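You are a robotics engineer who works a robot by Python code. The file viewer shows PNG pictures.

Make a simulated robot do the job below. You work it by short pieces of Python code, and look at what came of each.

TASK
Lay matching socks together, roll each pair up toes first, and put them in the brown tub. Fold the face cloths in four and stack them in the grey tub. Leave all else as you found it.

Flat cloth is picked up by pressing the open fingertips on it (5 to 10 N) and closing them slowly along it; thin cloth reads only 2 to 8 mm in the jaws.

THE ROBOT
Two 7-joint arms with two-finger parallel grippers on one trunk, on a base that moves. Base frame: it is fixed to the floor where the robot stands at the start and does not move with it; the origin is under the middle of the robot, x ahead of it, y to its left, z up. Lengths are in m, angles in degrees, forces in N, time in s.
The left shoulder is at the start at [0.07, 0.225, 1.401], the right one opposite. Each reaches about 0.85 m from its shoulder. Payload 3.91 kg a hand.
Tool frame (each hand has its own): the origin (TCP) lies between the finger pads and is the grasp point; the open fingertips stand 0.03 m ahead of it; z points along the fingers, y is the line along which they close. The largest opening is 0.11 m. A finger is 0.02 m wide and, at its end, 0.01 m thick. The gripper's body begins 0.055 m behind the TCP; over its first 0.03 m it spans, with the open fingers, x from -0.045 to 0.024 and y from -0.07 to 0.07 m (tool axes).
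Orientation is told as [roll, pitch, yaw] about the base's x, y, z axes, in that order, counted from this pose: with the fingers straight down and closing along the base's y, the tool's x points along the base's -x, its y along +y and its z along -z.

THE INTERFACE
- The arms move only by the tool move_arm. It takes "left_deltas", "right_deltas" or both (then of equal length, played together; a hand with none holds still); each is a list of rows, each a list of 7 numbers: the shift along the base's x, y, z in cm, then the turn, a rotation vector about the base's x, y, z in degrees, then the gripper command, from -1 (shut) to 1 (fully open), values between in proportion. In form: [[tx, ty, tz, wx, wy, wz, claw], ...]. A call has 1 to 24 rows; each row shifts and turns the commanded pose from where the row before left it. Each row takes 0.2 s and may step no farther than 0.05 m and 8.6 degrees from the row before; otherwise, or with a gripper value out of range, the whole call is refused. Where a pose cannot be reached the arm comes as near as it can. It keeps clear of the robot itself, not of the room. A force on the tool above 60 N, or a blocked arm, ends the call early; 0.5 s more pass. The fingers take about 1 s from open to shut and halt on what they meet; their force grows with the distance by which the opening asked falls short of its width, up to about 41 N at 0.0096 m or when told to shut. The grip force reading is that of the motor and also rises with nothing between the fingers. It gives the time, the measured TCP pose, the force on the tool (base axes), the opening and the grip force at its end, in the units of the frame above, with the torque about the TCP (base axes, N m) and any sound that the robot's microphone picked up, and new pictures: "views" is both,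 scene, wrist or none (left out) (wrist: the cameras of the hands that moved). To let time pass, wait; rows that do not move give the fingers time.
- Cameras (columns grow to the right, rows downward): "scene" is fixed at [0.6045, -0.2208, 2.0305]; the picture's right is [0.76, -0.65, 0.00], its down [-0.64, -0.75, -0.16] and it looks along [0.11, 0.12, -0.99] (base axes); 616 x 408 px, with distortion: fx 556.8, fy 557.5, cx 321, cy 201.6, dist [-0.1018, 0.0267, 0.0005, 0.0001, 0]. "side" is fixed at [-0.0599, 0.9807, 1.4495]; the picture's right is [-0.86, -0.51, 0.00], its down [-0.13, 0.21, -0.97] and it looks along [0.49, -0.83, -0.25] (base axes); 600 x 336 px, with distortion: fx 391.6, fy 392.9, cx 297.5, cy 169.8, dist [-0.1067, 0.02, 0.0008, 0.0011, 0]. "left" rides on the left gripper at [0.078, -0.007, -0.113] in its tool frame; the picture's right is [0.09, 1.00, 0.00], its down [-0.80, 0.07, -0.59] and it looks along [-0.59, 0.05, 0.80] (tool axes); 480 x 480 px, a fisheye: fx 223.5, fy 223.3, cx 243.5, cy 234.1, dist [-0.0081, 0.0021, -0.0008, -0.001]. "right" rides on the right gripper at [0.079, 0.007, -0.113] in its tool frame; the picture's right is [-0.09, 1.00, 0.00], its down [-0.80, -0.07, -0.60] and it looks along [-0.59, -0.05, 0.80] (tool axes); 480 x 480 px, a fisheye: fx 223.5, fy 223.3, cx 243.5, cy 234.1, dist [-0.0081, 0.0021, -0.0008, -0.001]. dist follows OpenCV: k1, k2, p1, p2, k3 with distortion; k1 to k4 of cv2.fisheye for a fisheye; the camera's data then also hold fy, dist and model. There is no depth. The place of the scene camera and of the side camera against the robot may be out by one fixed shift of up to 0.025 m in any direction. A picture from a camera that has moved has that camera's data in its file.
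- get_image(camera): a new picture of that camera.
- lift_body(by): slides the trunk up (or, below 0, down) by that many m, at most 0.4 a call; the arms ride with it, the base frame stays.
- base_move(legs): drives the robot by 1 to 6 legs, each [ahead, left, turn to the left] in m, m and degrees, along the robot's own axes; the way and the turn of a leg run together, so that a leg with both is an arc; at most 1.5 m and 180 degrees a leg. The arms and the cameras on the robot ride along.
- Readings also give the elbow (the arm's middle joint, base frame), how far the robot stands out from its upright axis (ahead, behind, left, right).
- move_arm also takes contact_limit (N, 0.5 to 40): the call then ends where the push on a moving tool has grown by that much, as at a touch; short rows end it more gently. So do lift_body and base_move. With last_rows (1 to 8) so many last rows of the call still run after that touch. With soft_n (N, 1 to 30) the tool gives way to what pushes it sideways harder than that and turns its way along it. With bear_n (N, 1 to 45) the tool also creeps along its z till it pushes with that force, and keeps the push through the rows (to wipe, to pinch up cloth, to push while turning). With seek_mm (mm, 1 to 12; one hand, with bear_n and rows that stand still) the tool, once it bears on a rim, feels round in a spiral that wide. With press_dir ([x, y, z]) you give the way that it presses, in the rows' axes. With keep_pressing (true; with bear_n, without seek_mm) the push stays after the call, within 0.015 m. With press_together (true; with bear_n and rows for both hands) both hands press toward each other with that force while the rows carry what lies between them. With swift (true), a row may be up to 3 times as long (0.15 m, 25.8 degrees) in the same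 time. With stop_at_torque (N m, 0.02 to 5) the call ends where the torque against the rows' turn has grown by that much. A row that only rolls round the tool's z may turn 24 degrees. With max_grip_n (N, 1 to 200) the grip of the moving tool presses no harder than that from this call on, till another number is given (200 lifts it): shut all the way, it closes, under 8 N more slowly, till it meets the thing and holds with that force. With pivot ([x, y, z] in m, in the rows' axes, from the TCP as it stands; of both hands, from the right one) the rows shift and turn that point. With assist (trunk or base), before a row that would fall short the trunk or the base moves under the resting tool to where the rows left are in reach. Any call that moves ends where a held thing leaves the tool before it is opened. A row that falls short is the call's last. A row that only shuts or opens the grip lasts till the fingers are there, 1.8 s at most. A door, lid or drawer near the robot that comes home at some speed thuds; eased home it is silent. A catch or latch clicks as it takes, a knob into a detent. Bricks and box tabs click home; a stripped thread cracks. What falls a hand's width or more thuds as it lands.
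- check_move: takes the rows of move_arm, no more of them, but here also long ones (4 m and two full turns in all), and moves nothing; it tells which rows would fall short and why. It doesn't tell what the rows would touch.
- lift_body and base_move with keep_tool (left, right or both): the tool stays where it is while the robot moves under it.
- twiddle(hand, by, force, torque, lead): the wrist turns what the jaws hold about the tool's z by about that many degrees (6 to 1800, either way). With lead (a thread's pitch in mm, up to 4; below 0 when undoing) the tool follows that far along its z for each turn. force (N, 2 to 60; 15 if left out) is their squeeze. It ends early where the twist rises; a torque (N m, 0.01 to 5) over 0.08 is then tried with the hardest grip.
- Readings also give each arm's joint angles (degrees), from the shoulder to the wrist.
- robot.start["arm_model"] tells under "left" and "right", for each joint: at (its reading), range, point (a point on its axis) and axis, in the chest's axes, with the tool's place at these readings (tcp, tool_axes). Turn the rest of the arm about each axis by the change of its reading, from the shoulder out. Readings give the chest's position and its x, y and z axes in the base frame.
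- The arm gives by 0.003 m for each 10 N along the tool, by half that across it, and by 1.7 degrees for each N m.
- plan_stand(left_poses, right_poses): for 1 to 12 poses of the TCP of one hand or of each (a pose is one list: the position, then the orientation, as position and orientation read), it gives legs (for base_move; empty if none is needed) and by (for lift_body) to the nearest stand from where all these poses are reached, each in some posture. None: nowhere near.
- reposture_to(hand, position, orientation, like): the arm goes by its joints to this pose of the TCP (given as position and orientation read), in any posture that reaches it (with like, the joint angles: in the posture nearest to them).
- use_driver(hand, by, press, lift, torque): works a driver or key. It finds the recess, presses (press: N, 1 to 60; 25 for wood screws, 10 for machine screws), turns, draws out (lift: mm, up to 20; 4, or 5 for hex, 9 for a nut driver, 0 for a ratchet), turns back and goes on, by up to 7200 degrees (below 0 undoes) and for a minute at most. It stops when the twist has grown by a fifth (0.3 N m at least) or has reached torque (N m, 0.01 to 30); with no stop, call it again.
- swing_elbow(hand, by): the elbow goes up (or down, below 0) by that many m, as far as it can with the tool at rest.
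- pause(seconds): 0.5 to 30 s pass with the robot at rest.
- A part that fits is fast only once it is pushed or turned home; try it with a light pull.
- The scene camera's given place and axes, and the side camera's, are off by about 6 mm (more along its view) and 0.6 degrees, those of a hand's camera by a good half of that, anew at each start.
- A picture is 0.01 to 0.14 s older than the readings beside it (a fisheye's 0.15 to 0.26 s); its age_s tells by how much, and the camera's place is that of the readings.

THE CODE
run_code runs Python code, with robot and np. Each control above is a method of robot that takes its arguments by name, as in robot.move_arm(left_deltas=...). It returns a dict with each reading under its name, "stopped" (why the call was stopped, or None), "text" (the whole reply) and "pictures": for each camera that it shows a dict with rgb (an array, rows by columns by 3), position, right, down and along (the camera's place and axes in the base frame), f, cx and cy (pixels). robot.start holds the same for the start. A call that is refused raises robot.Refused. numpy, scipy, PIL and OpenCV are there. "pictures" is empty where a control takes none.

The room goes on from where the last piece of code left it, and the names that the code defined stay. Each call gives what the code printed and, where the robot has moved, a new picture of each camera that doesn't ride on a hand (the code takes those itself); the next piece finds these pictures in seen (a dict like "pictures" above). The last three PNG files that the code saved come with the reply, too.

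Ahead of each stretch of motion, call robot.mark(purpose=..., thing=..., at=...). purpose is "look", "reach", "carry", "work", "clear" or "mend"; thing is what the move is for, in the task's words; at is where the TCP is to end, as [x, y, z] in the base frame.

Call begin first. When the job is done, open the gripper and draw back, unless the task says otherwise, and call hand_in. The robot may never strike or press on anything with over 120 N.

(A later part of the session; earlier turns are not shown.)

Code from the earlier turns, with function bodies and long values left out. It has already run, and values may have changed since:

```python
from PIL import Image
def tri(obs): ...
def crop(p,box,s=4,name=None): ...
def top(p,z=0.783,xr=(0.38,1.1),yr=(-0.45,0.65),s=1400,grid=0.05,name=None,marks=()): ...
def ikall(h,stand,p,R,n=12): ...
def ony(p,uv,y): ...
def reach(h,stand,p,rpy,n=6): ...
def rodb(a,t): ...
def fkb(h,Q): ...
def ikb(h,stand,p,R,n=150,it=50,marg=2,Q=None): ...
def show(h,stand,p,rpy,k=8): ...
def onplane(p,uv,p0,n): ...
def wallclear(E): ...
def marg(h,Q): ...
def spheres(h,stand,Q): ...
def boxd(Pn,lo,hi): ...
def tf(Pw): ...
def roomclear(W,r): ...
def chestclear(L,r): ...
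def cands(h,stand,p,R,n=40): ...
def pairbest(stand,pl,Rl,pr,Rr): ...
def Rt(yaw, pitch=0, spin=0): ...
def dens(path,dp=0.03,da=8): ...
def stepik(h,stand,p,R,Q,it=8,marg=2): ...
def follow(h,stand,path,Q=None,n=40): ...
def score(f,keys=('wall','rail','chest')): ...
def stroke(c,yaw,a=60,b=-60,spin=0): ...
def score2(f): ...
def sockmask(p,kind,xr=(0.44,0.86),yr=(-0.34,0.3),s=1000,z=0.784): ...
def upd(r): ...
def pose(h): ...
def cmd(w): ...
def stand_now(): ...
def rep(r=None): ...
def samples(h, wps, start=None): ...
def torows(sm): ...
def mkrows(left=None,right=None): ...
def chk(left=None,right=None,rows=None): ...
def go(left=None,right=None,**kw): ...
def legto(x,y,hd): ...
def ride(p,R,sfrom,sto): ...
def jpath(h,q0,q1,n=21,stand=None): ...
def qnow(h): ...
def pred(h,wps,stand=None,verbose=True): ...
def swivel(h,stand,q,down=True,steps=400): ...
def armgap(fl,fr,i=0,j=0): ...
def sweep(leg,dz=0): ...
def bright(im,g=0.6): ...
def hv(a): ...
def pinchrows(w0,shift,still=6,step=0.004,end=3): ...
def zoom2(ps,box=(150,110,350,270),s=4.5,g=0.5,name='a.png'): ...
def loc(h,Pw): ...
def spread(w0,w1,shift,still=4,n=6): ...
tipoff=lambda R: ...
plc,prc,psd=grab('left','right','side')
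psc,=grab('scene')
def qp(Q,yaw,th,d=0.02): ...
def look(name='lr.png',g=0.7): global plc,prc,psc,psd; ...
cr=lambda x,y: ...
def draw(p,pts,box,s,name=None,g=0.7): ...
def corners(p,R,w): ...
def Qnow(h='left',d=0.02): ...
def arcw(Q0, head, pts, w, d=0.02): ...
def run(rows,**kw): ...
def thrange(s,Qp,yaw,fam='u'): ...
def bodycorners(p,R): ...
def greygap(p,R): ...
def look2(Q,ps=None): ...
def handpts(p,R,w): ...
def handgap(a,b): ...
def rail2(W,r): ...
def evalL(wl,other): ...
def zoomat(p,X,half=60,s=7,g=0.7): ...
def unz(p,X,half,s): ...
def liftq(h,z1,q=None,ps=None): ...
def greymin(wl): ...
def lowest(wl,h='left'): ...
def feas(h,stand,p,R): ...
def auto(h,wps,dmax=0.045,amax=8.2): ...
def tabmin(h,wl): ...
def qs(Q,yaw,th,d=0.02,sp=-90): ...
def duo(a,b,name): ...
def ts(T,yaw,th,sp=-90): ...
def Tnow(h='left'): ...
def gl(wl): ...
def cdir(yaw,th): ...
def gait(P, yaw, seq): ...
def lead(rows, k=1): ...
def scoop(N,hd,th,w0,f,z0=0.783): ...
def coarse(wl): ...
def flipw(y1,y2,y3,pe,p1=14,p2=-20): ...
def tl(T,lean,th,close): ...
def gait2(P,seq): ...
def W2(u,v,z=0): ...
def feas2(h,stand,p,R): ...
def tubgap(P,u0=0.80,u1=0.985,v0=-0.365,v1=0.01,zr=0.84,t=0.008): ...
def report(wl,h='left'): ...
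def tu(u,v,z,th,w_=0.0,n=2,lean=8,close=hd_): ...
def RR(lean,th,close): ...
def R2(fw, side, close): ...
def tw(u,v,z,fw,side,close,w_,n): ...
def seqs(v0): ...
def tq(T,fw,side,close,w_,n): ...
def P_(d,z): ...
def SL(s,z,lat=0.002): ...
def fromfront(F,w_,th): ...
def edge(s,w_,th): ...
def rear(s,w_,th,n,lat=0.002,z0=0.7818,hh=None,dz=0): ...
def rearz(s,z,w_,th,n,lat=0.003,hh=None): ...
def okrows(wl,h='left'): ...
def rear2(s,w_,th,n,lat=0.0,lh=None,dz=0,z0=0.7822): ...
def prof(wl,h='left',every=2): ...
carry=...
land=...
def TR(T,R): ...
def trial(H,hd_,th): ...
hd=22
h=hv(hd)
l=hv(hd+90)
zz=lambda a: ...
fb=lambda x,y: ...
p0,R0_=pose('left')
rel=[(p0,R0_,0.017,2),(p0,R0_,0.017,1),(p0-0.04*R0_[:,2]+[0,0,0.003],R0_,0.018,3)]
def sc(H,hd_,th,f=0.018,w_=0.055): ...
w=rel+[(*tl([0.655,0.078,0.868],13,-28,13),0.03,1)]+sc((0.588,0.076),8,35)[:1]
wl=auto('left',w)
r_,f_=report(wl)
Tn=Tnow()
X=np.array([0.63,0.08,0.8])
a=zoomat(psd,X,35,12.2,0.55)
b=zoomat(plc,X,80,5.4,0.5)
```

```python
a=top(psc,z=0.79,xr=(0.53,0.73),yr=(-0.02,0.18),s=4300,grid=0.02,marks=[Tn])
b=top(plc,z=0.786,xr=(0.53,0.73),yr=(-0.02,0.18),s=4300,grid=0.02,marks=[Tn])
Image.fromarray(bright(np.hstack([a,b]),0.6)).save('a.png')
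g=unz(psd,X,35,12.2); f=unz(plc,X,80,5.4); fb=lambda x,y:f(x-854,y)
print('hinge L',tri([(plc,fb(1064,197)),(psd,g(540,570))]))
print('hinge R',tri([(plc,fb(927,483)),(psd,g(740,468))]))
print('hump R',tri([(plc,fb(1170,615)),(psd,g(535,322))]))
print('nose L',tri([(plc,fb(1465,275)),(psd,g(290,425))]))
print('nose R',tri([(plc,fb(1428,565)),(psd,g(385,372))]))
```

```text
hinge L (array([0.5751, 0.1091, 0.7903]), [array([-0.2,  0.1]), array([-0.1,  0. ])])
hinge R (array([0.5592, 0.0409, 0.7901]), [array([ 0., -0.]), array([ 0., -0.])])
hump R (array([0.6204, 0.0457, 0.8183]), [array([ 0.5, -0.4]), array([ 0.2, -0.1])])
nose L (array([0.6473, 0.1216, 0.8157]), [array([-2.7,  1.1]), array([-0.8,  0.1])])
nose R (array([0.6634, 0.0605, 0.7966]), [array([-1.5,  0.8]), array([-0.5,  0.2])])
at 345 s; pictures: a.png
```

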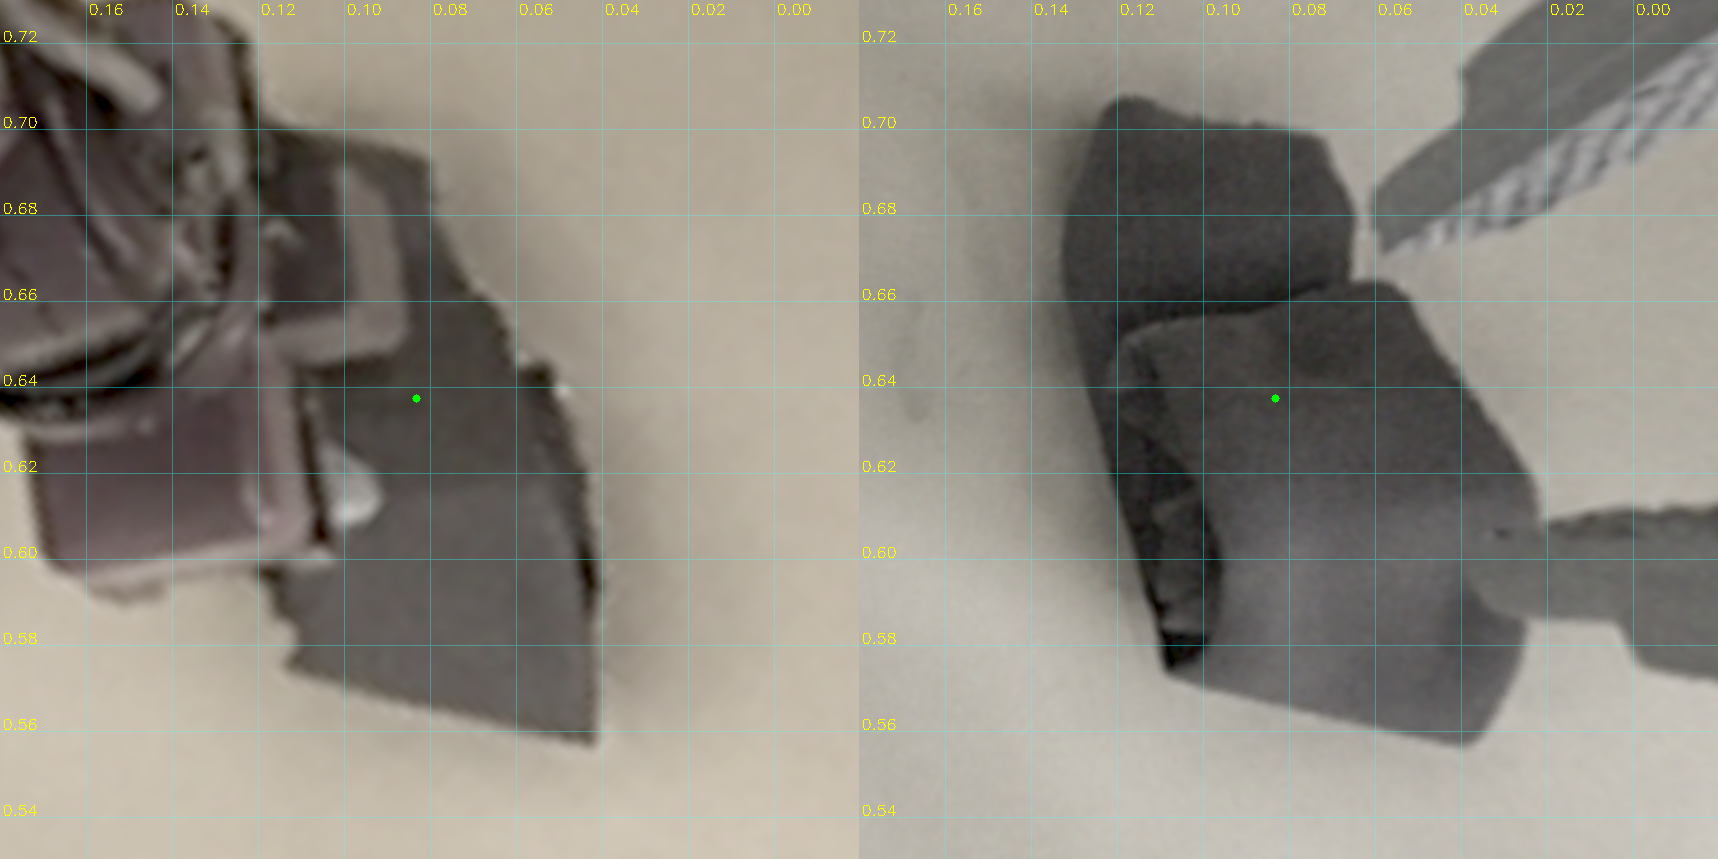

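```python
B=np.array([0.567,0.076,0])
def mk(hd_,th,w_=0.064,f=0.026):
    global hd,h,l
    hd=hd_; h=hv(hd); l=hv(hd+90)
    ap=[(*tl(B+0.028*h+zz(0.855),hd+2,th-14,hd+2),w_,1),rear2(-0.014,w_,th,2,dz=0.012),rear2(-0.006,w_,th,1,dz=0.0005),rear2(f,w_,th,3,dz=0.0005)]
    cl=[rear2(f,x,th,1,dz=0.0005) for x in (0.052,0.04,0.028,0.017,0.008)]
    return ap,cl
for hd_,th in [(6,35),(6,38),(10,35),(10,38),(2,38)]:
    ap,cl=mk(hd_,th)
    w=auto('left',ap+cl); ok,t=okrows(w); f=pred('left',w,verbose=False)
    print(hd_,th,len(samples('left',w))-1,t[:140],'| err %.3f'%f['err'][0],np.degrees(f['Q'][-1][0]).round(),{k:float(round(v[0],3)) for k,v in f['rc'].items()})
```

```text
6 35 15 every row is in reach | err 0.000 [  58.   22. -139.  111.  -54.  -82.  111.] {'wall': 0.381, 'rail': 0.028, 'postL': 0.137, 'back': 0.303, 'grey': 0.124, 'brown': 0.125, 'chest': 0.068}
6 38 15 every row is in reach | err 0.000 [  53.   22. -136.  109.  -64.  -87.  118.] {'wall': 0.373, 'rail': 0.04, 'postL': 0.137, 'back': 0.315, 'grey': 0.123, 'brown': 0.125, 'chest': 0.064}
10 35 15 every row is in reach | err 0.000 [  53.   21. -133.  107.  -76.  -81.  132.] {'wall': 0.355, 'rail': 0.037, 'postL': 0.137, 'back': 0.312, 'grey': 0.128, 'brown': 0.125, 'chest': 0.068}
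10 38 15 every row is in reach | err 0.000 [  46.   25. -125.  105.  -80.  -89.  129.] {'wall': 0.357, 'rail': 0.038, 'postL': 0.137, 'back': 0.313, 'grey': 0.127, 'brown': 0.125, 'chest': 0.065}
2 38 15 every row is in reach | err 0.000 [  60.   20. -145.  111.  -44.  -85.  103.] {'wall': 0.394, 'rail': 0.025, 'postL': 0.137, 'back': 0.3, 'grey': 0.119, 'brown': 0.125, 'chest': 0.065}
at 345 s; pictures: scene, side
```

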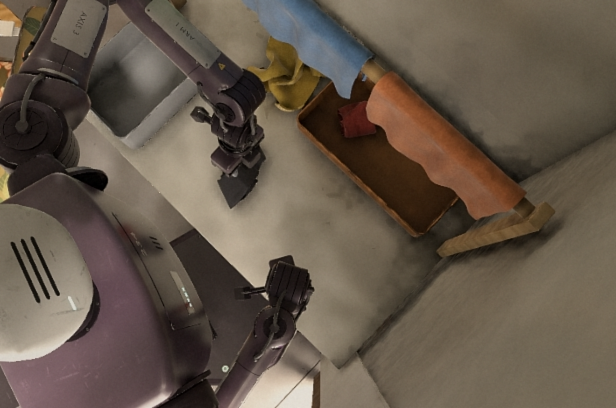

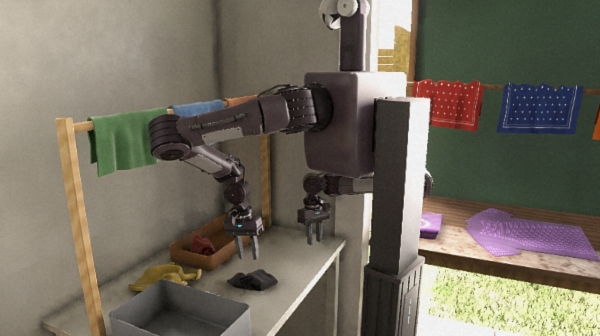

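```python
ap,cl=mk(6,37)
wl=auto('left',ap); r_,f_=report(wl); assert 'every row' in r_['text']
robot.mark(purpose='reach',thing='black pair of socks: back edge of the roll',at=wl[-1][0].round(3).tolist())
go(left=wl); look()
Tn=Tnow(); print(Tn); X=np.array([0.62,0.08,0.8])
a=zoomat(psd,X,35,12.2,0.55); b=zoomat(plc,X,100,4.3,0.5)
Image.fromarray(np.hstack([a[:850],b[:850]])).save('a.png')
```

```text
pred left err 0.0000 [  60.   24. -137.  113.  -61.  -82.  115.] el [0.68 0.22 1.2 ] {'wall': 0.376, 'rail': 0.036, 'postL': 0.137, 'back': 0.311, 'grey': 0.127, 'brown': 0.125, 'chest': 0.065}
 grey 0.129 tub 0.128 rail 0.044 hand 0.134 low 0.781 rows 10
check: every row is in reach
  text: ["left joints allow a turn about the tool's z of: [320.0, -100.0]", 'stops so far: 1, the hardest at 101 N']
  left [0.6001, 0.0787, 0.8322] [36.8, -0.2, -83.9] F [-1.0, -1.0, 2.9] w 0.0636 g 0.0 q [61.1, 25.0, -138.5, 113.9, -56.7, -82.6, 112.1] el [0.679, 0.225, 1.204]
  right [0.5465, -0.1827, 0.8699] [-0.2, 4.0, -24.8] F [-0.6, 0.4, 0.4] w 0.0299 g 0.0 q [-27.4, 10.0, -25.4, 118.8, -15.9, -93.0, 57.5] el [0.221, -0.311, 1.079]
  t 347.2 stand (0.3175, -0.0523, -10.1, 1.3512)
[0.618  0.0805 0.8082]
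at 347 s; pictures: scene, side, lr.png, a.png
```

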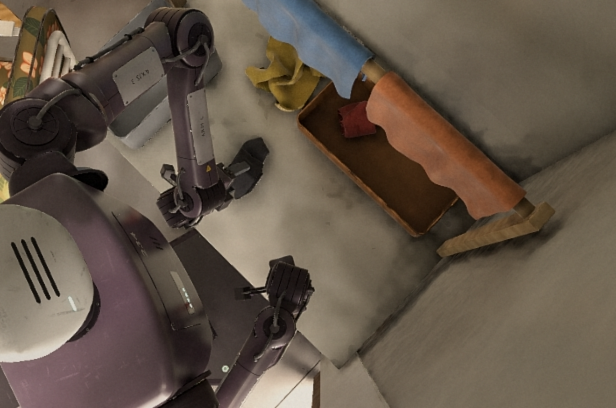

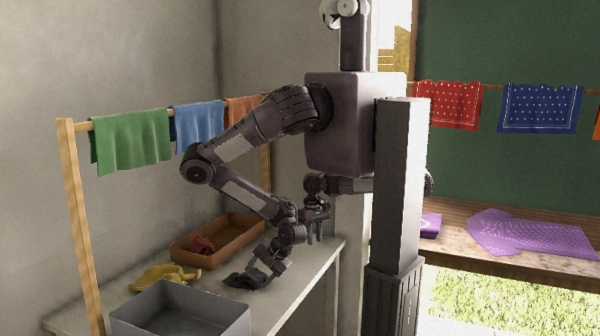

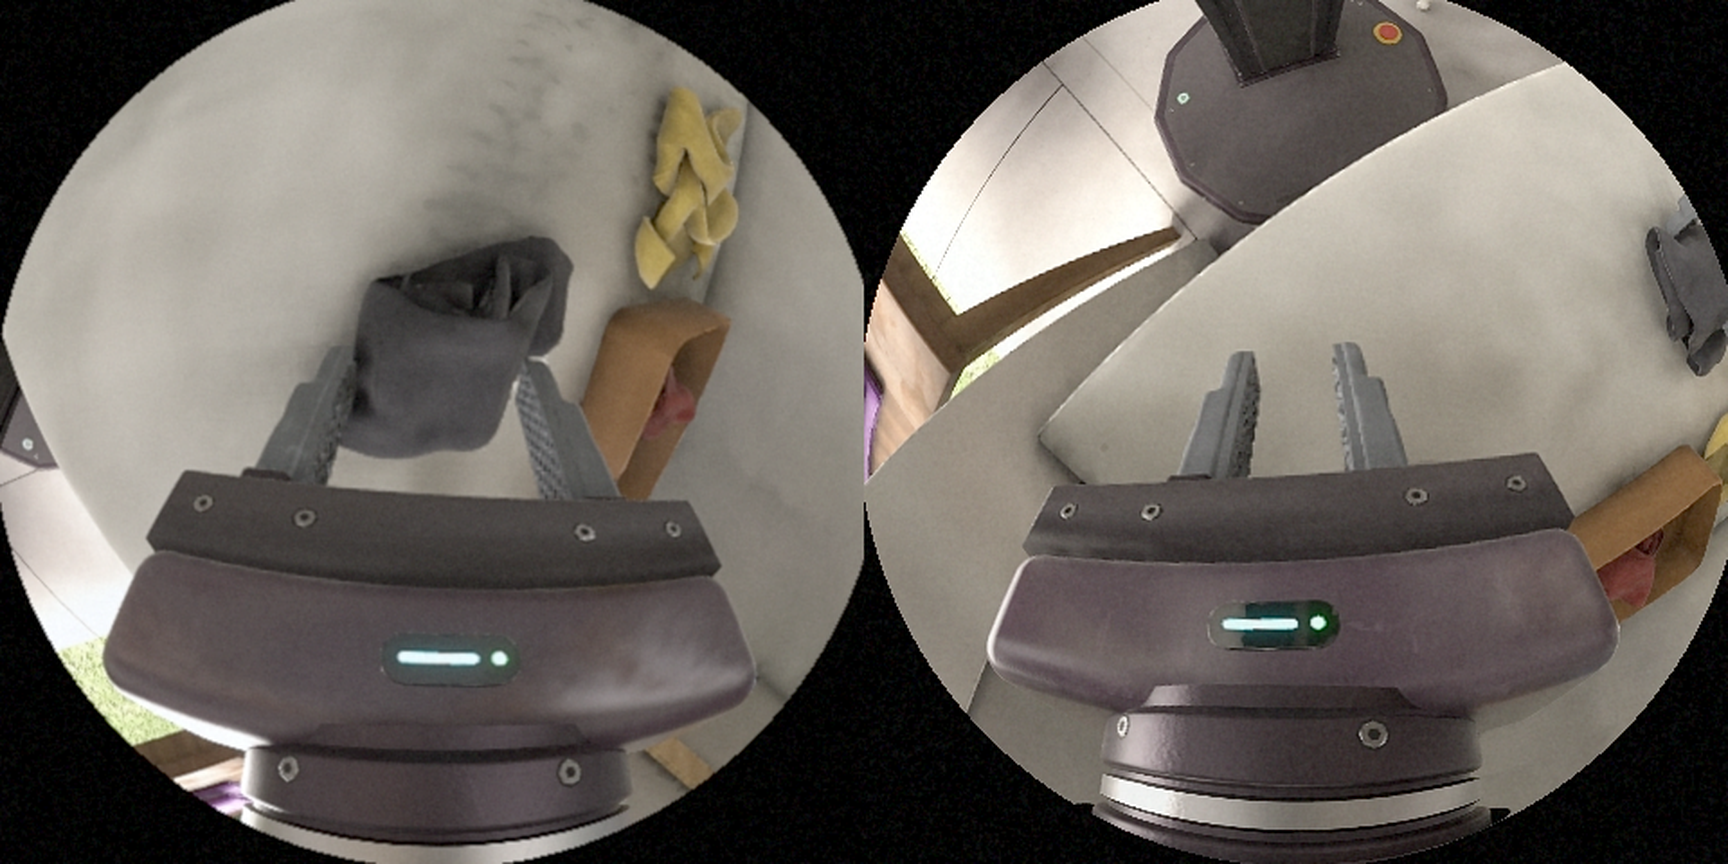

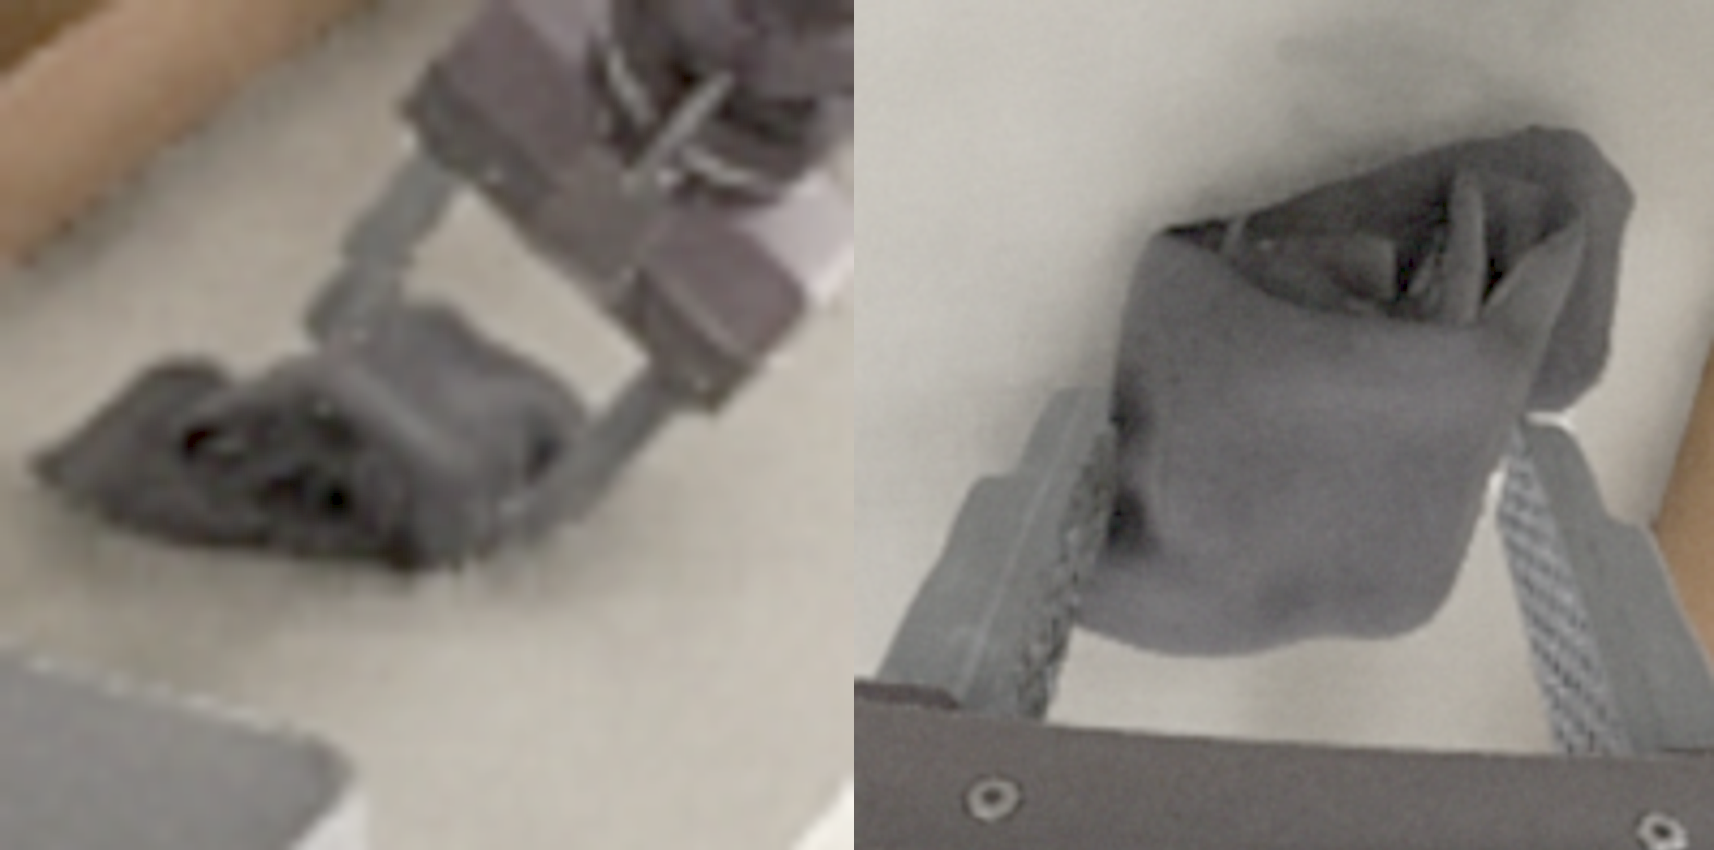

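```python
cl=[rear2(0.028,0.058,25,2,dz=0.0005),rear2(0.038,0.044,25,2,dz=0.0005),rear2(0.047,0.03,26,2,dz=0.001),rear2(0.054,0.018,27,1,dz=0.003),rear2(0.057,0.008,28,1,dz=0.006)]
wl=auto('left',cl); r_,f_=report(wl); assert 'every row' in r_['text']
rows=lead(mkrows(left=wl)['left'])+[[0,0,0,0,0,0,-1.]]
robot.mark(purpose='work',thing='black pair of socks: grip the roll for its last turn',at=wl[-1][0].round(3).tolist())
run({'left':rows}); look()
Tn=Tnow(); print(Tn); X=np.array([0.64,0.08,0.8])
a=zoomat(psd,X,35,12.2,0.55); b=zoomat(plc,X,100,4.3,0.5)
Image.fromarray(np.hstack([a[:850],b[:850]])).save('a.png')
```

```text
pred left err 0.0000 [  70.   27. -145.  115.  -35.  -67.   94.] el [0.7  0.24 1.24] {'wall': 0.379, 'rail': 0.012, 'postL': 0.221, 'back': 0.287, 'grey': 0.127, 'brown': 0.148, 'chest': 0.096}
 grey 0.13 tub 0.137 rail 0.02 hand 0.139 low 0.782 rows 8
check: every row is in reach
  text: ["left joints allow a turn about the tool's z of: [270.0, -270.0]", 'stops so far: 1, the hardest at 101 N']
  left [0.6126, 0.0809, 0.8219] [28.0, 0.1, -84.1] F [0.1, -0.3, 3.3] w 0.0088 g 41.5 q [69.8, 29.8, -144.4, 116.1, -31.2, -68.6, 88.0] el [0.691, 0.247, 1.244]
  right [0.5463, -0.1824, 0.8699] [-0.2, 4.0, -24.8] F [0.2, 0.8, -0.8] w 0.0299 g 0.0 q [-27.4, 10.0, -25.4, 118.9, -15.9, -93.1, 57.5] el [0.221, -0.311, 1.079]
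  t 349.9 stand (0.3176, -0.0523, -10.1, 1.3506)
[0.6266 0.0824 0.7954]
at 350 s; pictures: scene, side, lr.png, a.png
```

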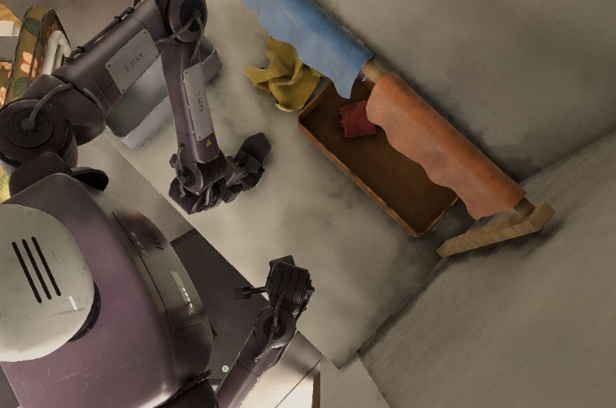

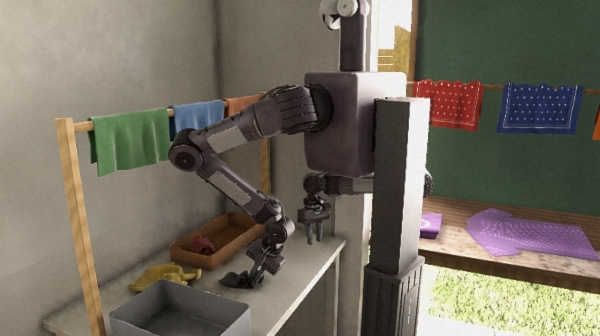

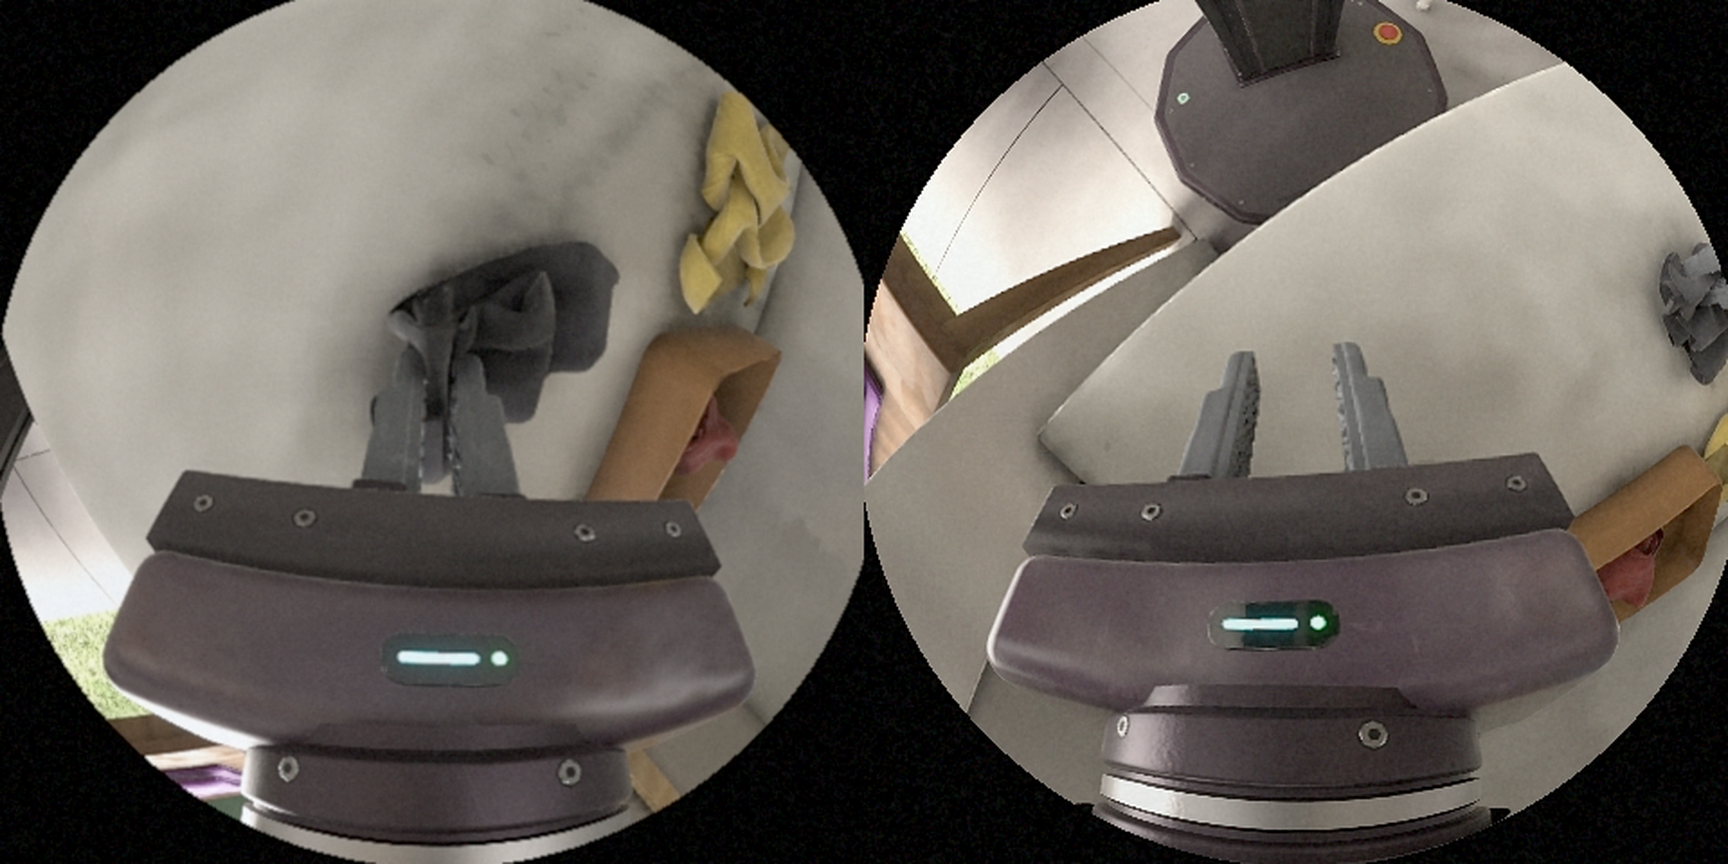

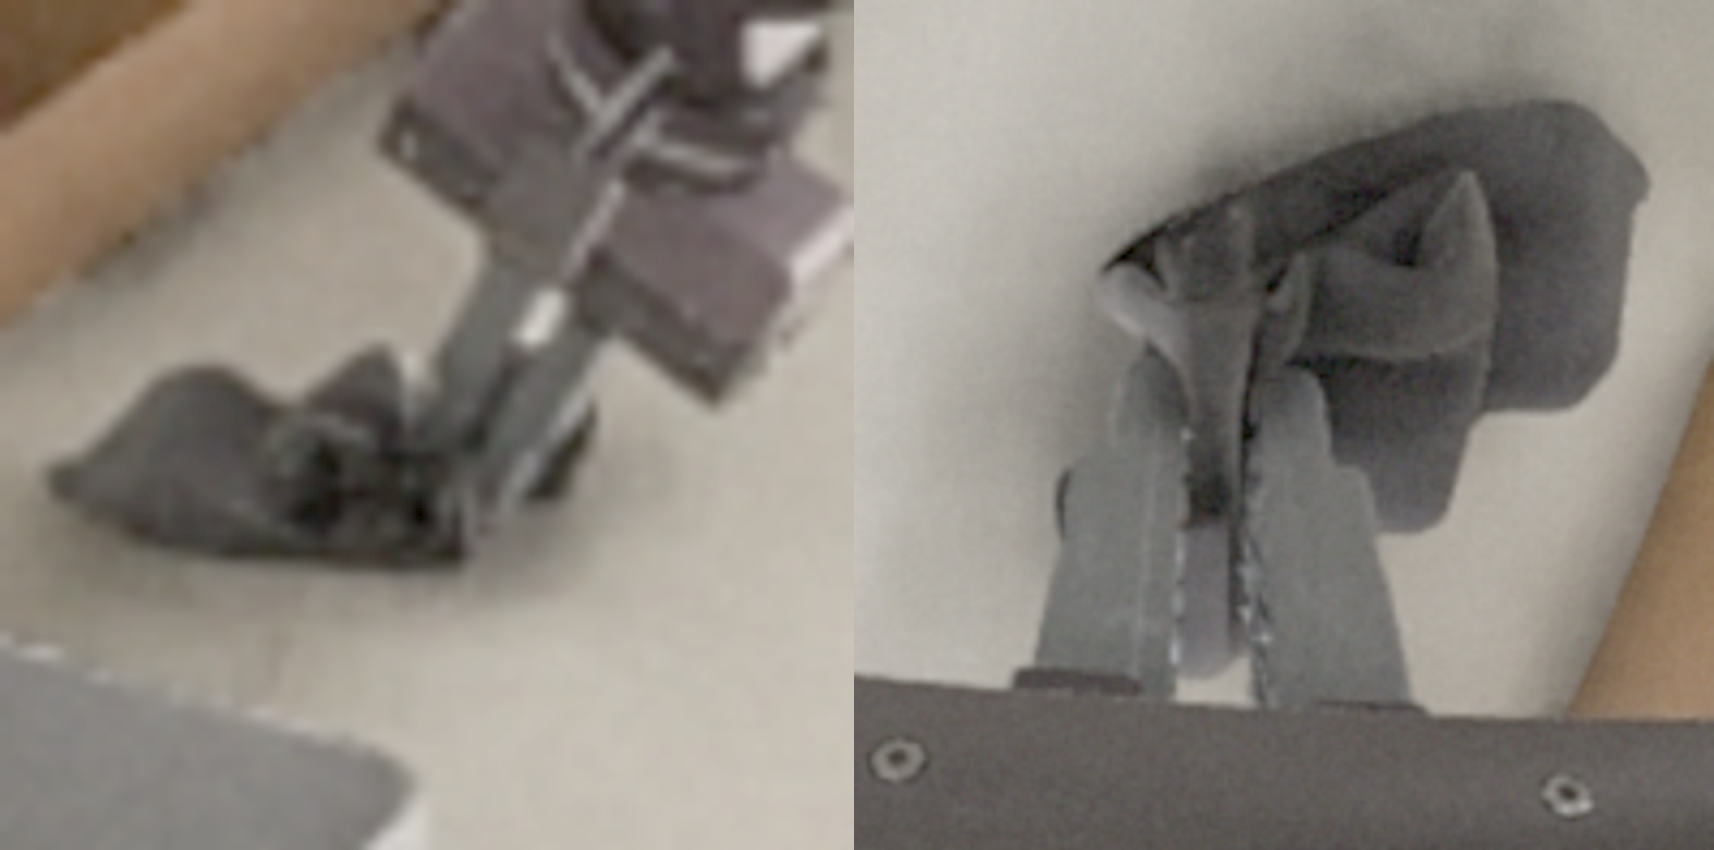

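```python
cw=[(*tl([0.638,0.08,0.835],8,18,8),0,2),(*tl([0.655,0.06,0.89],25,0,20),0,2),(*TR([0.705,-0.01,0.94],carry[1][1]),0,3),(*TR([0.80,-0.07,0.958],carry[2][1]),0,3),(*TR([0.90,-0.115,0.945],land[0][1]),0,3),(*TR([0.912,-0.135,0.895],land[1][1]),0,2)]
wl=auto('left',cw); print([w[3] for w in wl]); report(wl); prof(wl,every=3)
fin=[(*tl([0.922,-0.165,0.845],135,-30,105),0,2),(*tl([0.92,-0.16,0.816],121,-41,120),0,2)]
r=robot.check_move(left_deltas=mkrows(left=coarse(cw+fin))['left']); print(r['text']); prof(auto('left',cw+fin),every=40)
```

```text
[2, 3, 7, 3, 3, 2]
pred left err 0.0000 [  66.   29. -100.   84.  -25.  -29.  135.] el [0.69 0.24 1.24] {'wall': 0.183, 'rail': -0.007, 'postL': 0.129, 'back': 0.171, 'grey': 0.127, 'brown': 0.067, 'chest': 0.108}
 grey 0.13 tub 0.09 rail 0.005 hand 0.096 low 0.79 rows 20
check: every row is in reach
pred left err 0.0000 [  66.   29. -100.   84.  -25.  -29.  135.] el [0.69 0.24 1.24] {'wall': 0.183, 'rail': -0.007, 'postL': 0.129, 'back': 0.171, 'grey': 0.127, 'brown': 0.067, 'chest': 0.108}
0 [0.627 0.082 0.795] [  69.   30. -143.  116.  -32.  -68.   88.] rail 0.028 (2) tub 0.158 [0.69 0.25 1.24]
3 [0.644 0.074 0.853] [  78.   45. -121.  122.  -60.  -33.   99.] rail 0.035 (2) tub 0.140 [0.68 0.32 1.29]
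6 [0.662 0.05  0.897] [  79.   55. -113.  125.  -53.  -25.  110.] rail 0.058 (2) tub 0.135 [0.65 0.36 1.31]
9 [0.683 0.019 0.918] [  74.   61. -110.  129.  -35.  -32.  122.] rail 0.082 (6) tub 0.131 [0.62 0.38 1.3 ]
12 [ 0.705 -0.01   0.94 ] [  71.   54. -108.  123.  -24.  -42.  127.] rail 0.065 (2) tub 0.133 [0.64 0.36 1.28]
15 [ 0.8   -0.07   0.958] [  69.   46. -105.  113.  -19.  -44.  130.] rail 0.044 (5) tub 0.109 [0.66 0.32 1.27]
18 [ 0.9   -0.115  0.945] [  69.   40. -102.  101.  -20.  -38.  132.] rail 0.015 (5) tub 0.117 [0.68 0.29 1.26]
20 [ 0.912 -0.135  0.895] [  66.   29. -100.   84.  -25.  -29.  135.] rail 0.005 (4) tub 0.090 [0.69 0.24 1.24]
every row is in reach
pred left err 0.0000 [ 51.  21. -87.  59. -21.  -7. 150.] el [0.66 0.2  1.17] {'wall': 0.149, 'rail': -0.008, 'postL': 0.129, 'back': 0.142, 'grey': 0.127, 'brown': -0.013, 'chest': 0.108}
0 [0.627 0.082 0.795] [  69.   30. -143.  116.  -32.  -68.   88.] rail 0.028 (2) tub 0.158 [0.69 0.25 1.24]
26 [ 0.92  -0.16   0.816] [ 51.  21. -87.  59. -21.  -7. 150.] rail 0.055 (3) tub 0.020 [0.66 0.2  1.17]
at 350 s; pictures: scene, side
```

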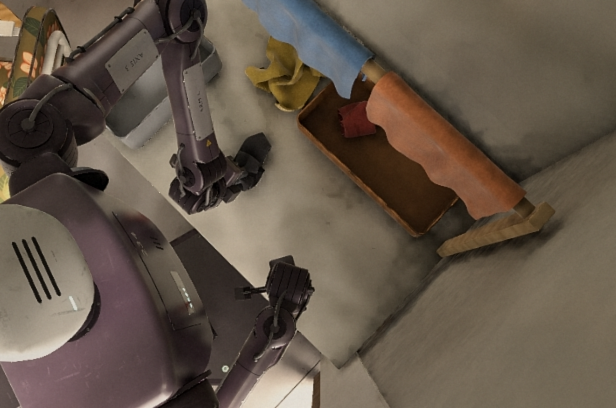

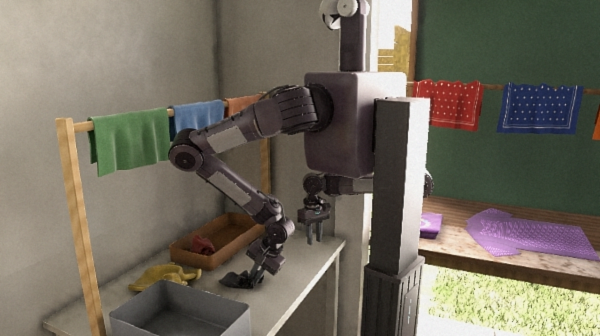

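```python
wl=auto('left',cw)
robot.mark(purpose='carry',thing='black pair of socks into the brown tub',at=wl[-1][0].round(3).tolist())
go(left=wl); look()
Tn=Tnow(); print(Tn); X=Tn-[0,0,0.04]
a=zoomat(psd,X,30,14.2,0.55); b=bright(np.asarray(crop(plc,(150,60,350,260),4.3)),0.5)
Image.fromarray(np.hstack([a[:850],b[:850]])).save('a.png')
```

```text
text: ["left joints allow a turn about the tool's z of: [340.0, -140.0]", 'stops so far: 1, the hardest at 101 N']
  left [0.8976, -0.1241, 0.917] [-26.2, -29.8, 7.1] F [0.5, -0.7, 2.6] w 0.0082 g 40.6 q [61.4, 30.7, -93.8, 84.6, -25.6, -31.6, 130.3] el [0.682, 0.245, 1.222]
  right [0.5463, -0.1829, 0.8699] [-0.2, 4.0, -24.8] F [0.3, 0.2, 0.0] w 0.0299 g 0.0 q [-27.5, 10.2, -25.5, 118.9, -15.9, -93.0, 57.7] el [0.22, -0.312, 1.08]
  t 354.4 stand (0.3176, -0.0523, -10.1, 1.3512)
[ 0.9125 -0.1356  0.8936]
at 355 s; pictures: scene, side, lr.png, a.png
```

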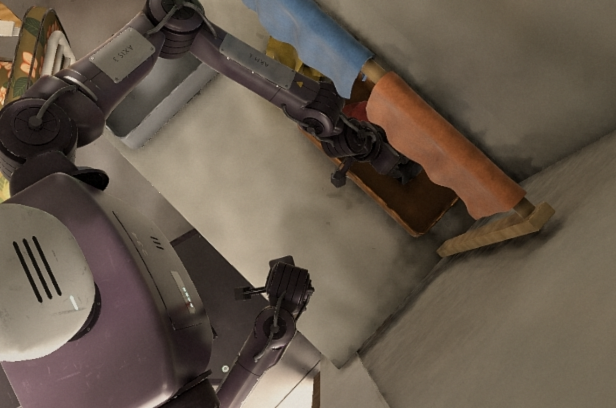

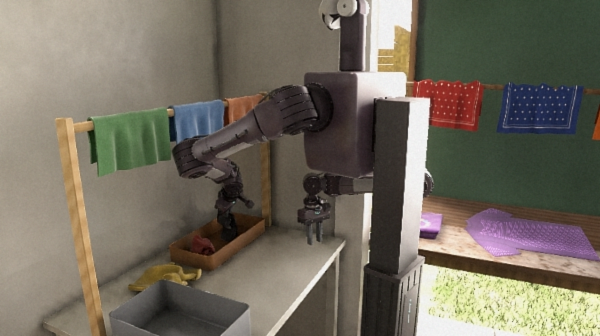

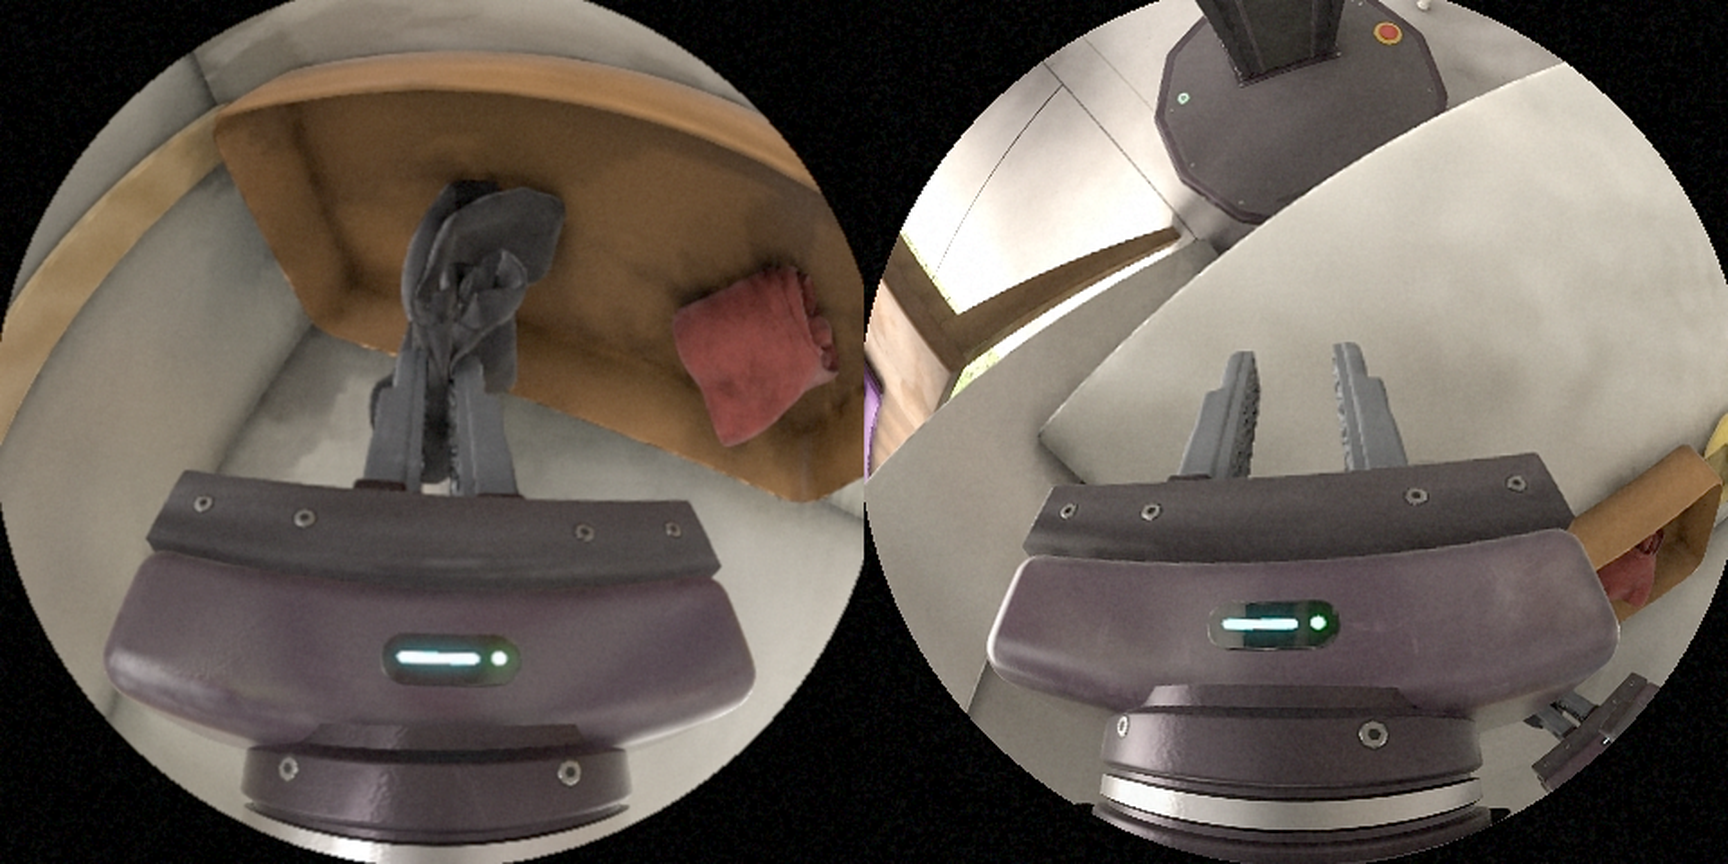

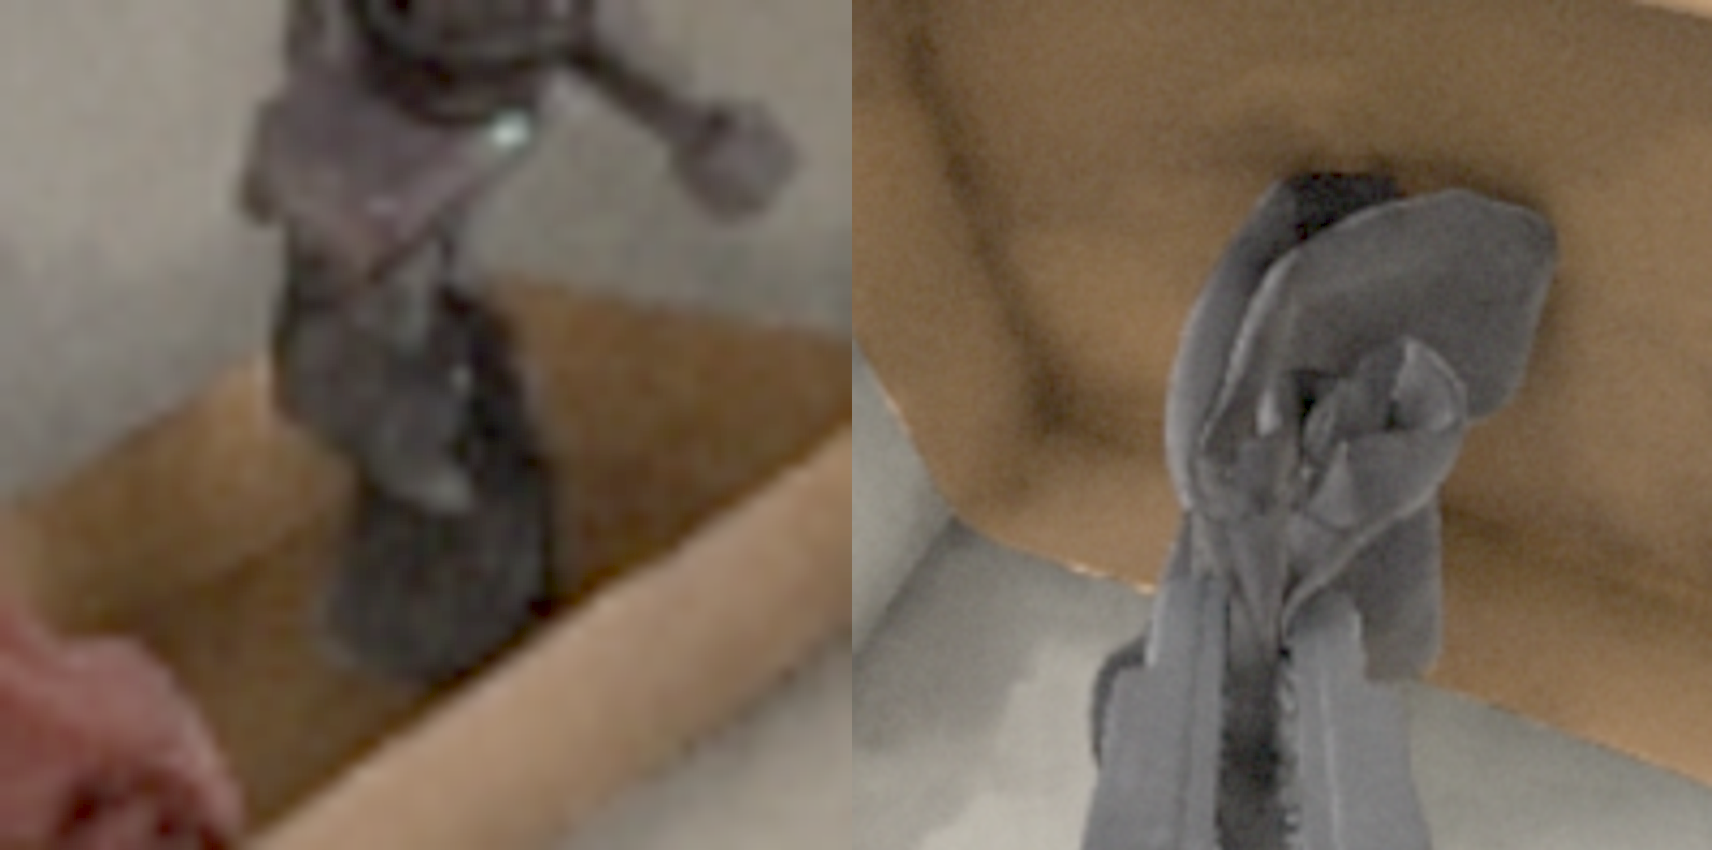

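```python
fb=lambda x,y:np.array([150+(x-852)/4.3,60+y/4.3]); g=unz(psd,X,30,14.2)
print('nose L',tri([(plc,fb(1410,342)),(psd,g(468,505))]))
print('inner cuff R',tri([(plc,fb(1505,405)),(psd,g(328,640))]))
print('inner cuff L',tri([(plc,fb(1550,220)),(psd,g(430,682))]))
print('outer cuff L',tri([(plc,fb(1395,182)),(psd,g(545,610))]))
a=top(plc,z=0.795,xr=(0.82,1.02),yr=(-0.25,-0.05),s=4300,grid=0.02,marks=[Tn])
b=top(psc,z=0.85,xr=(0.82,1.02),yr=(-0.25,-0.05),s=4300,grid=0.02,marks=[Tn])
Image.fromarray(bright(np.hstack([a,b]),0.6)).save('a.png')
```

```text
nose L (array([ 0.8931, -0.1294,  0.8364]), [array([-0. ,  0.1]), array([0., 0.])])
inner cuff R (array([ 0.9387, -0.1151,  0.7926]), [array([ 0.2, -3. ]), array([-0.6, -0.6])])
inner cuff L (array([ 0.8931, -0.1138,  0.7872]), [array([0.6, 3.6]), array([0.8, 0.4])])
outer cuff L (array([ 0.8816, -0.1458,  0.8013]), [array([-0.1, -0.5]), array([-0.1, -0.1])])
at 355 s; pictures: a.png
```

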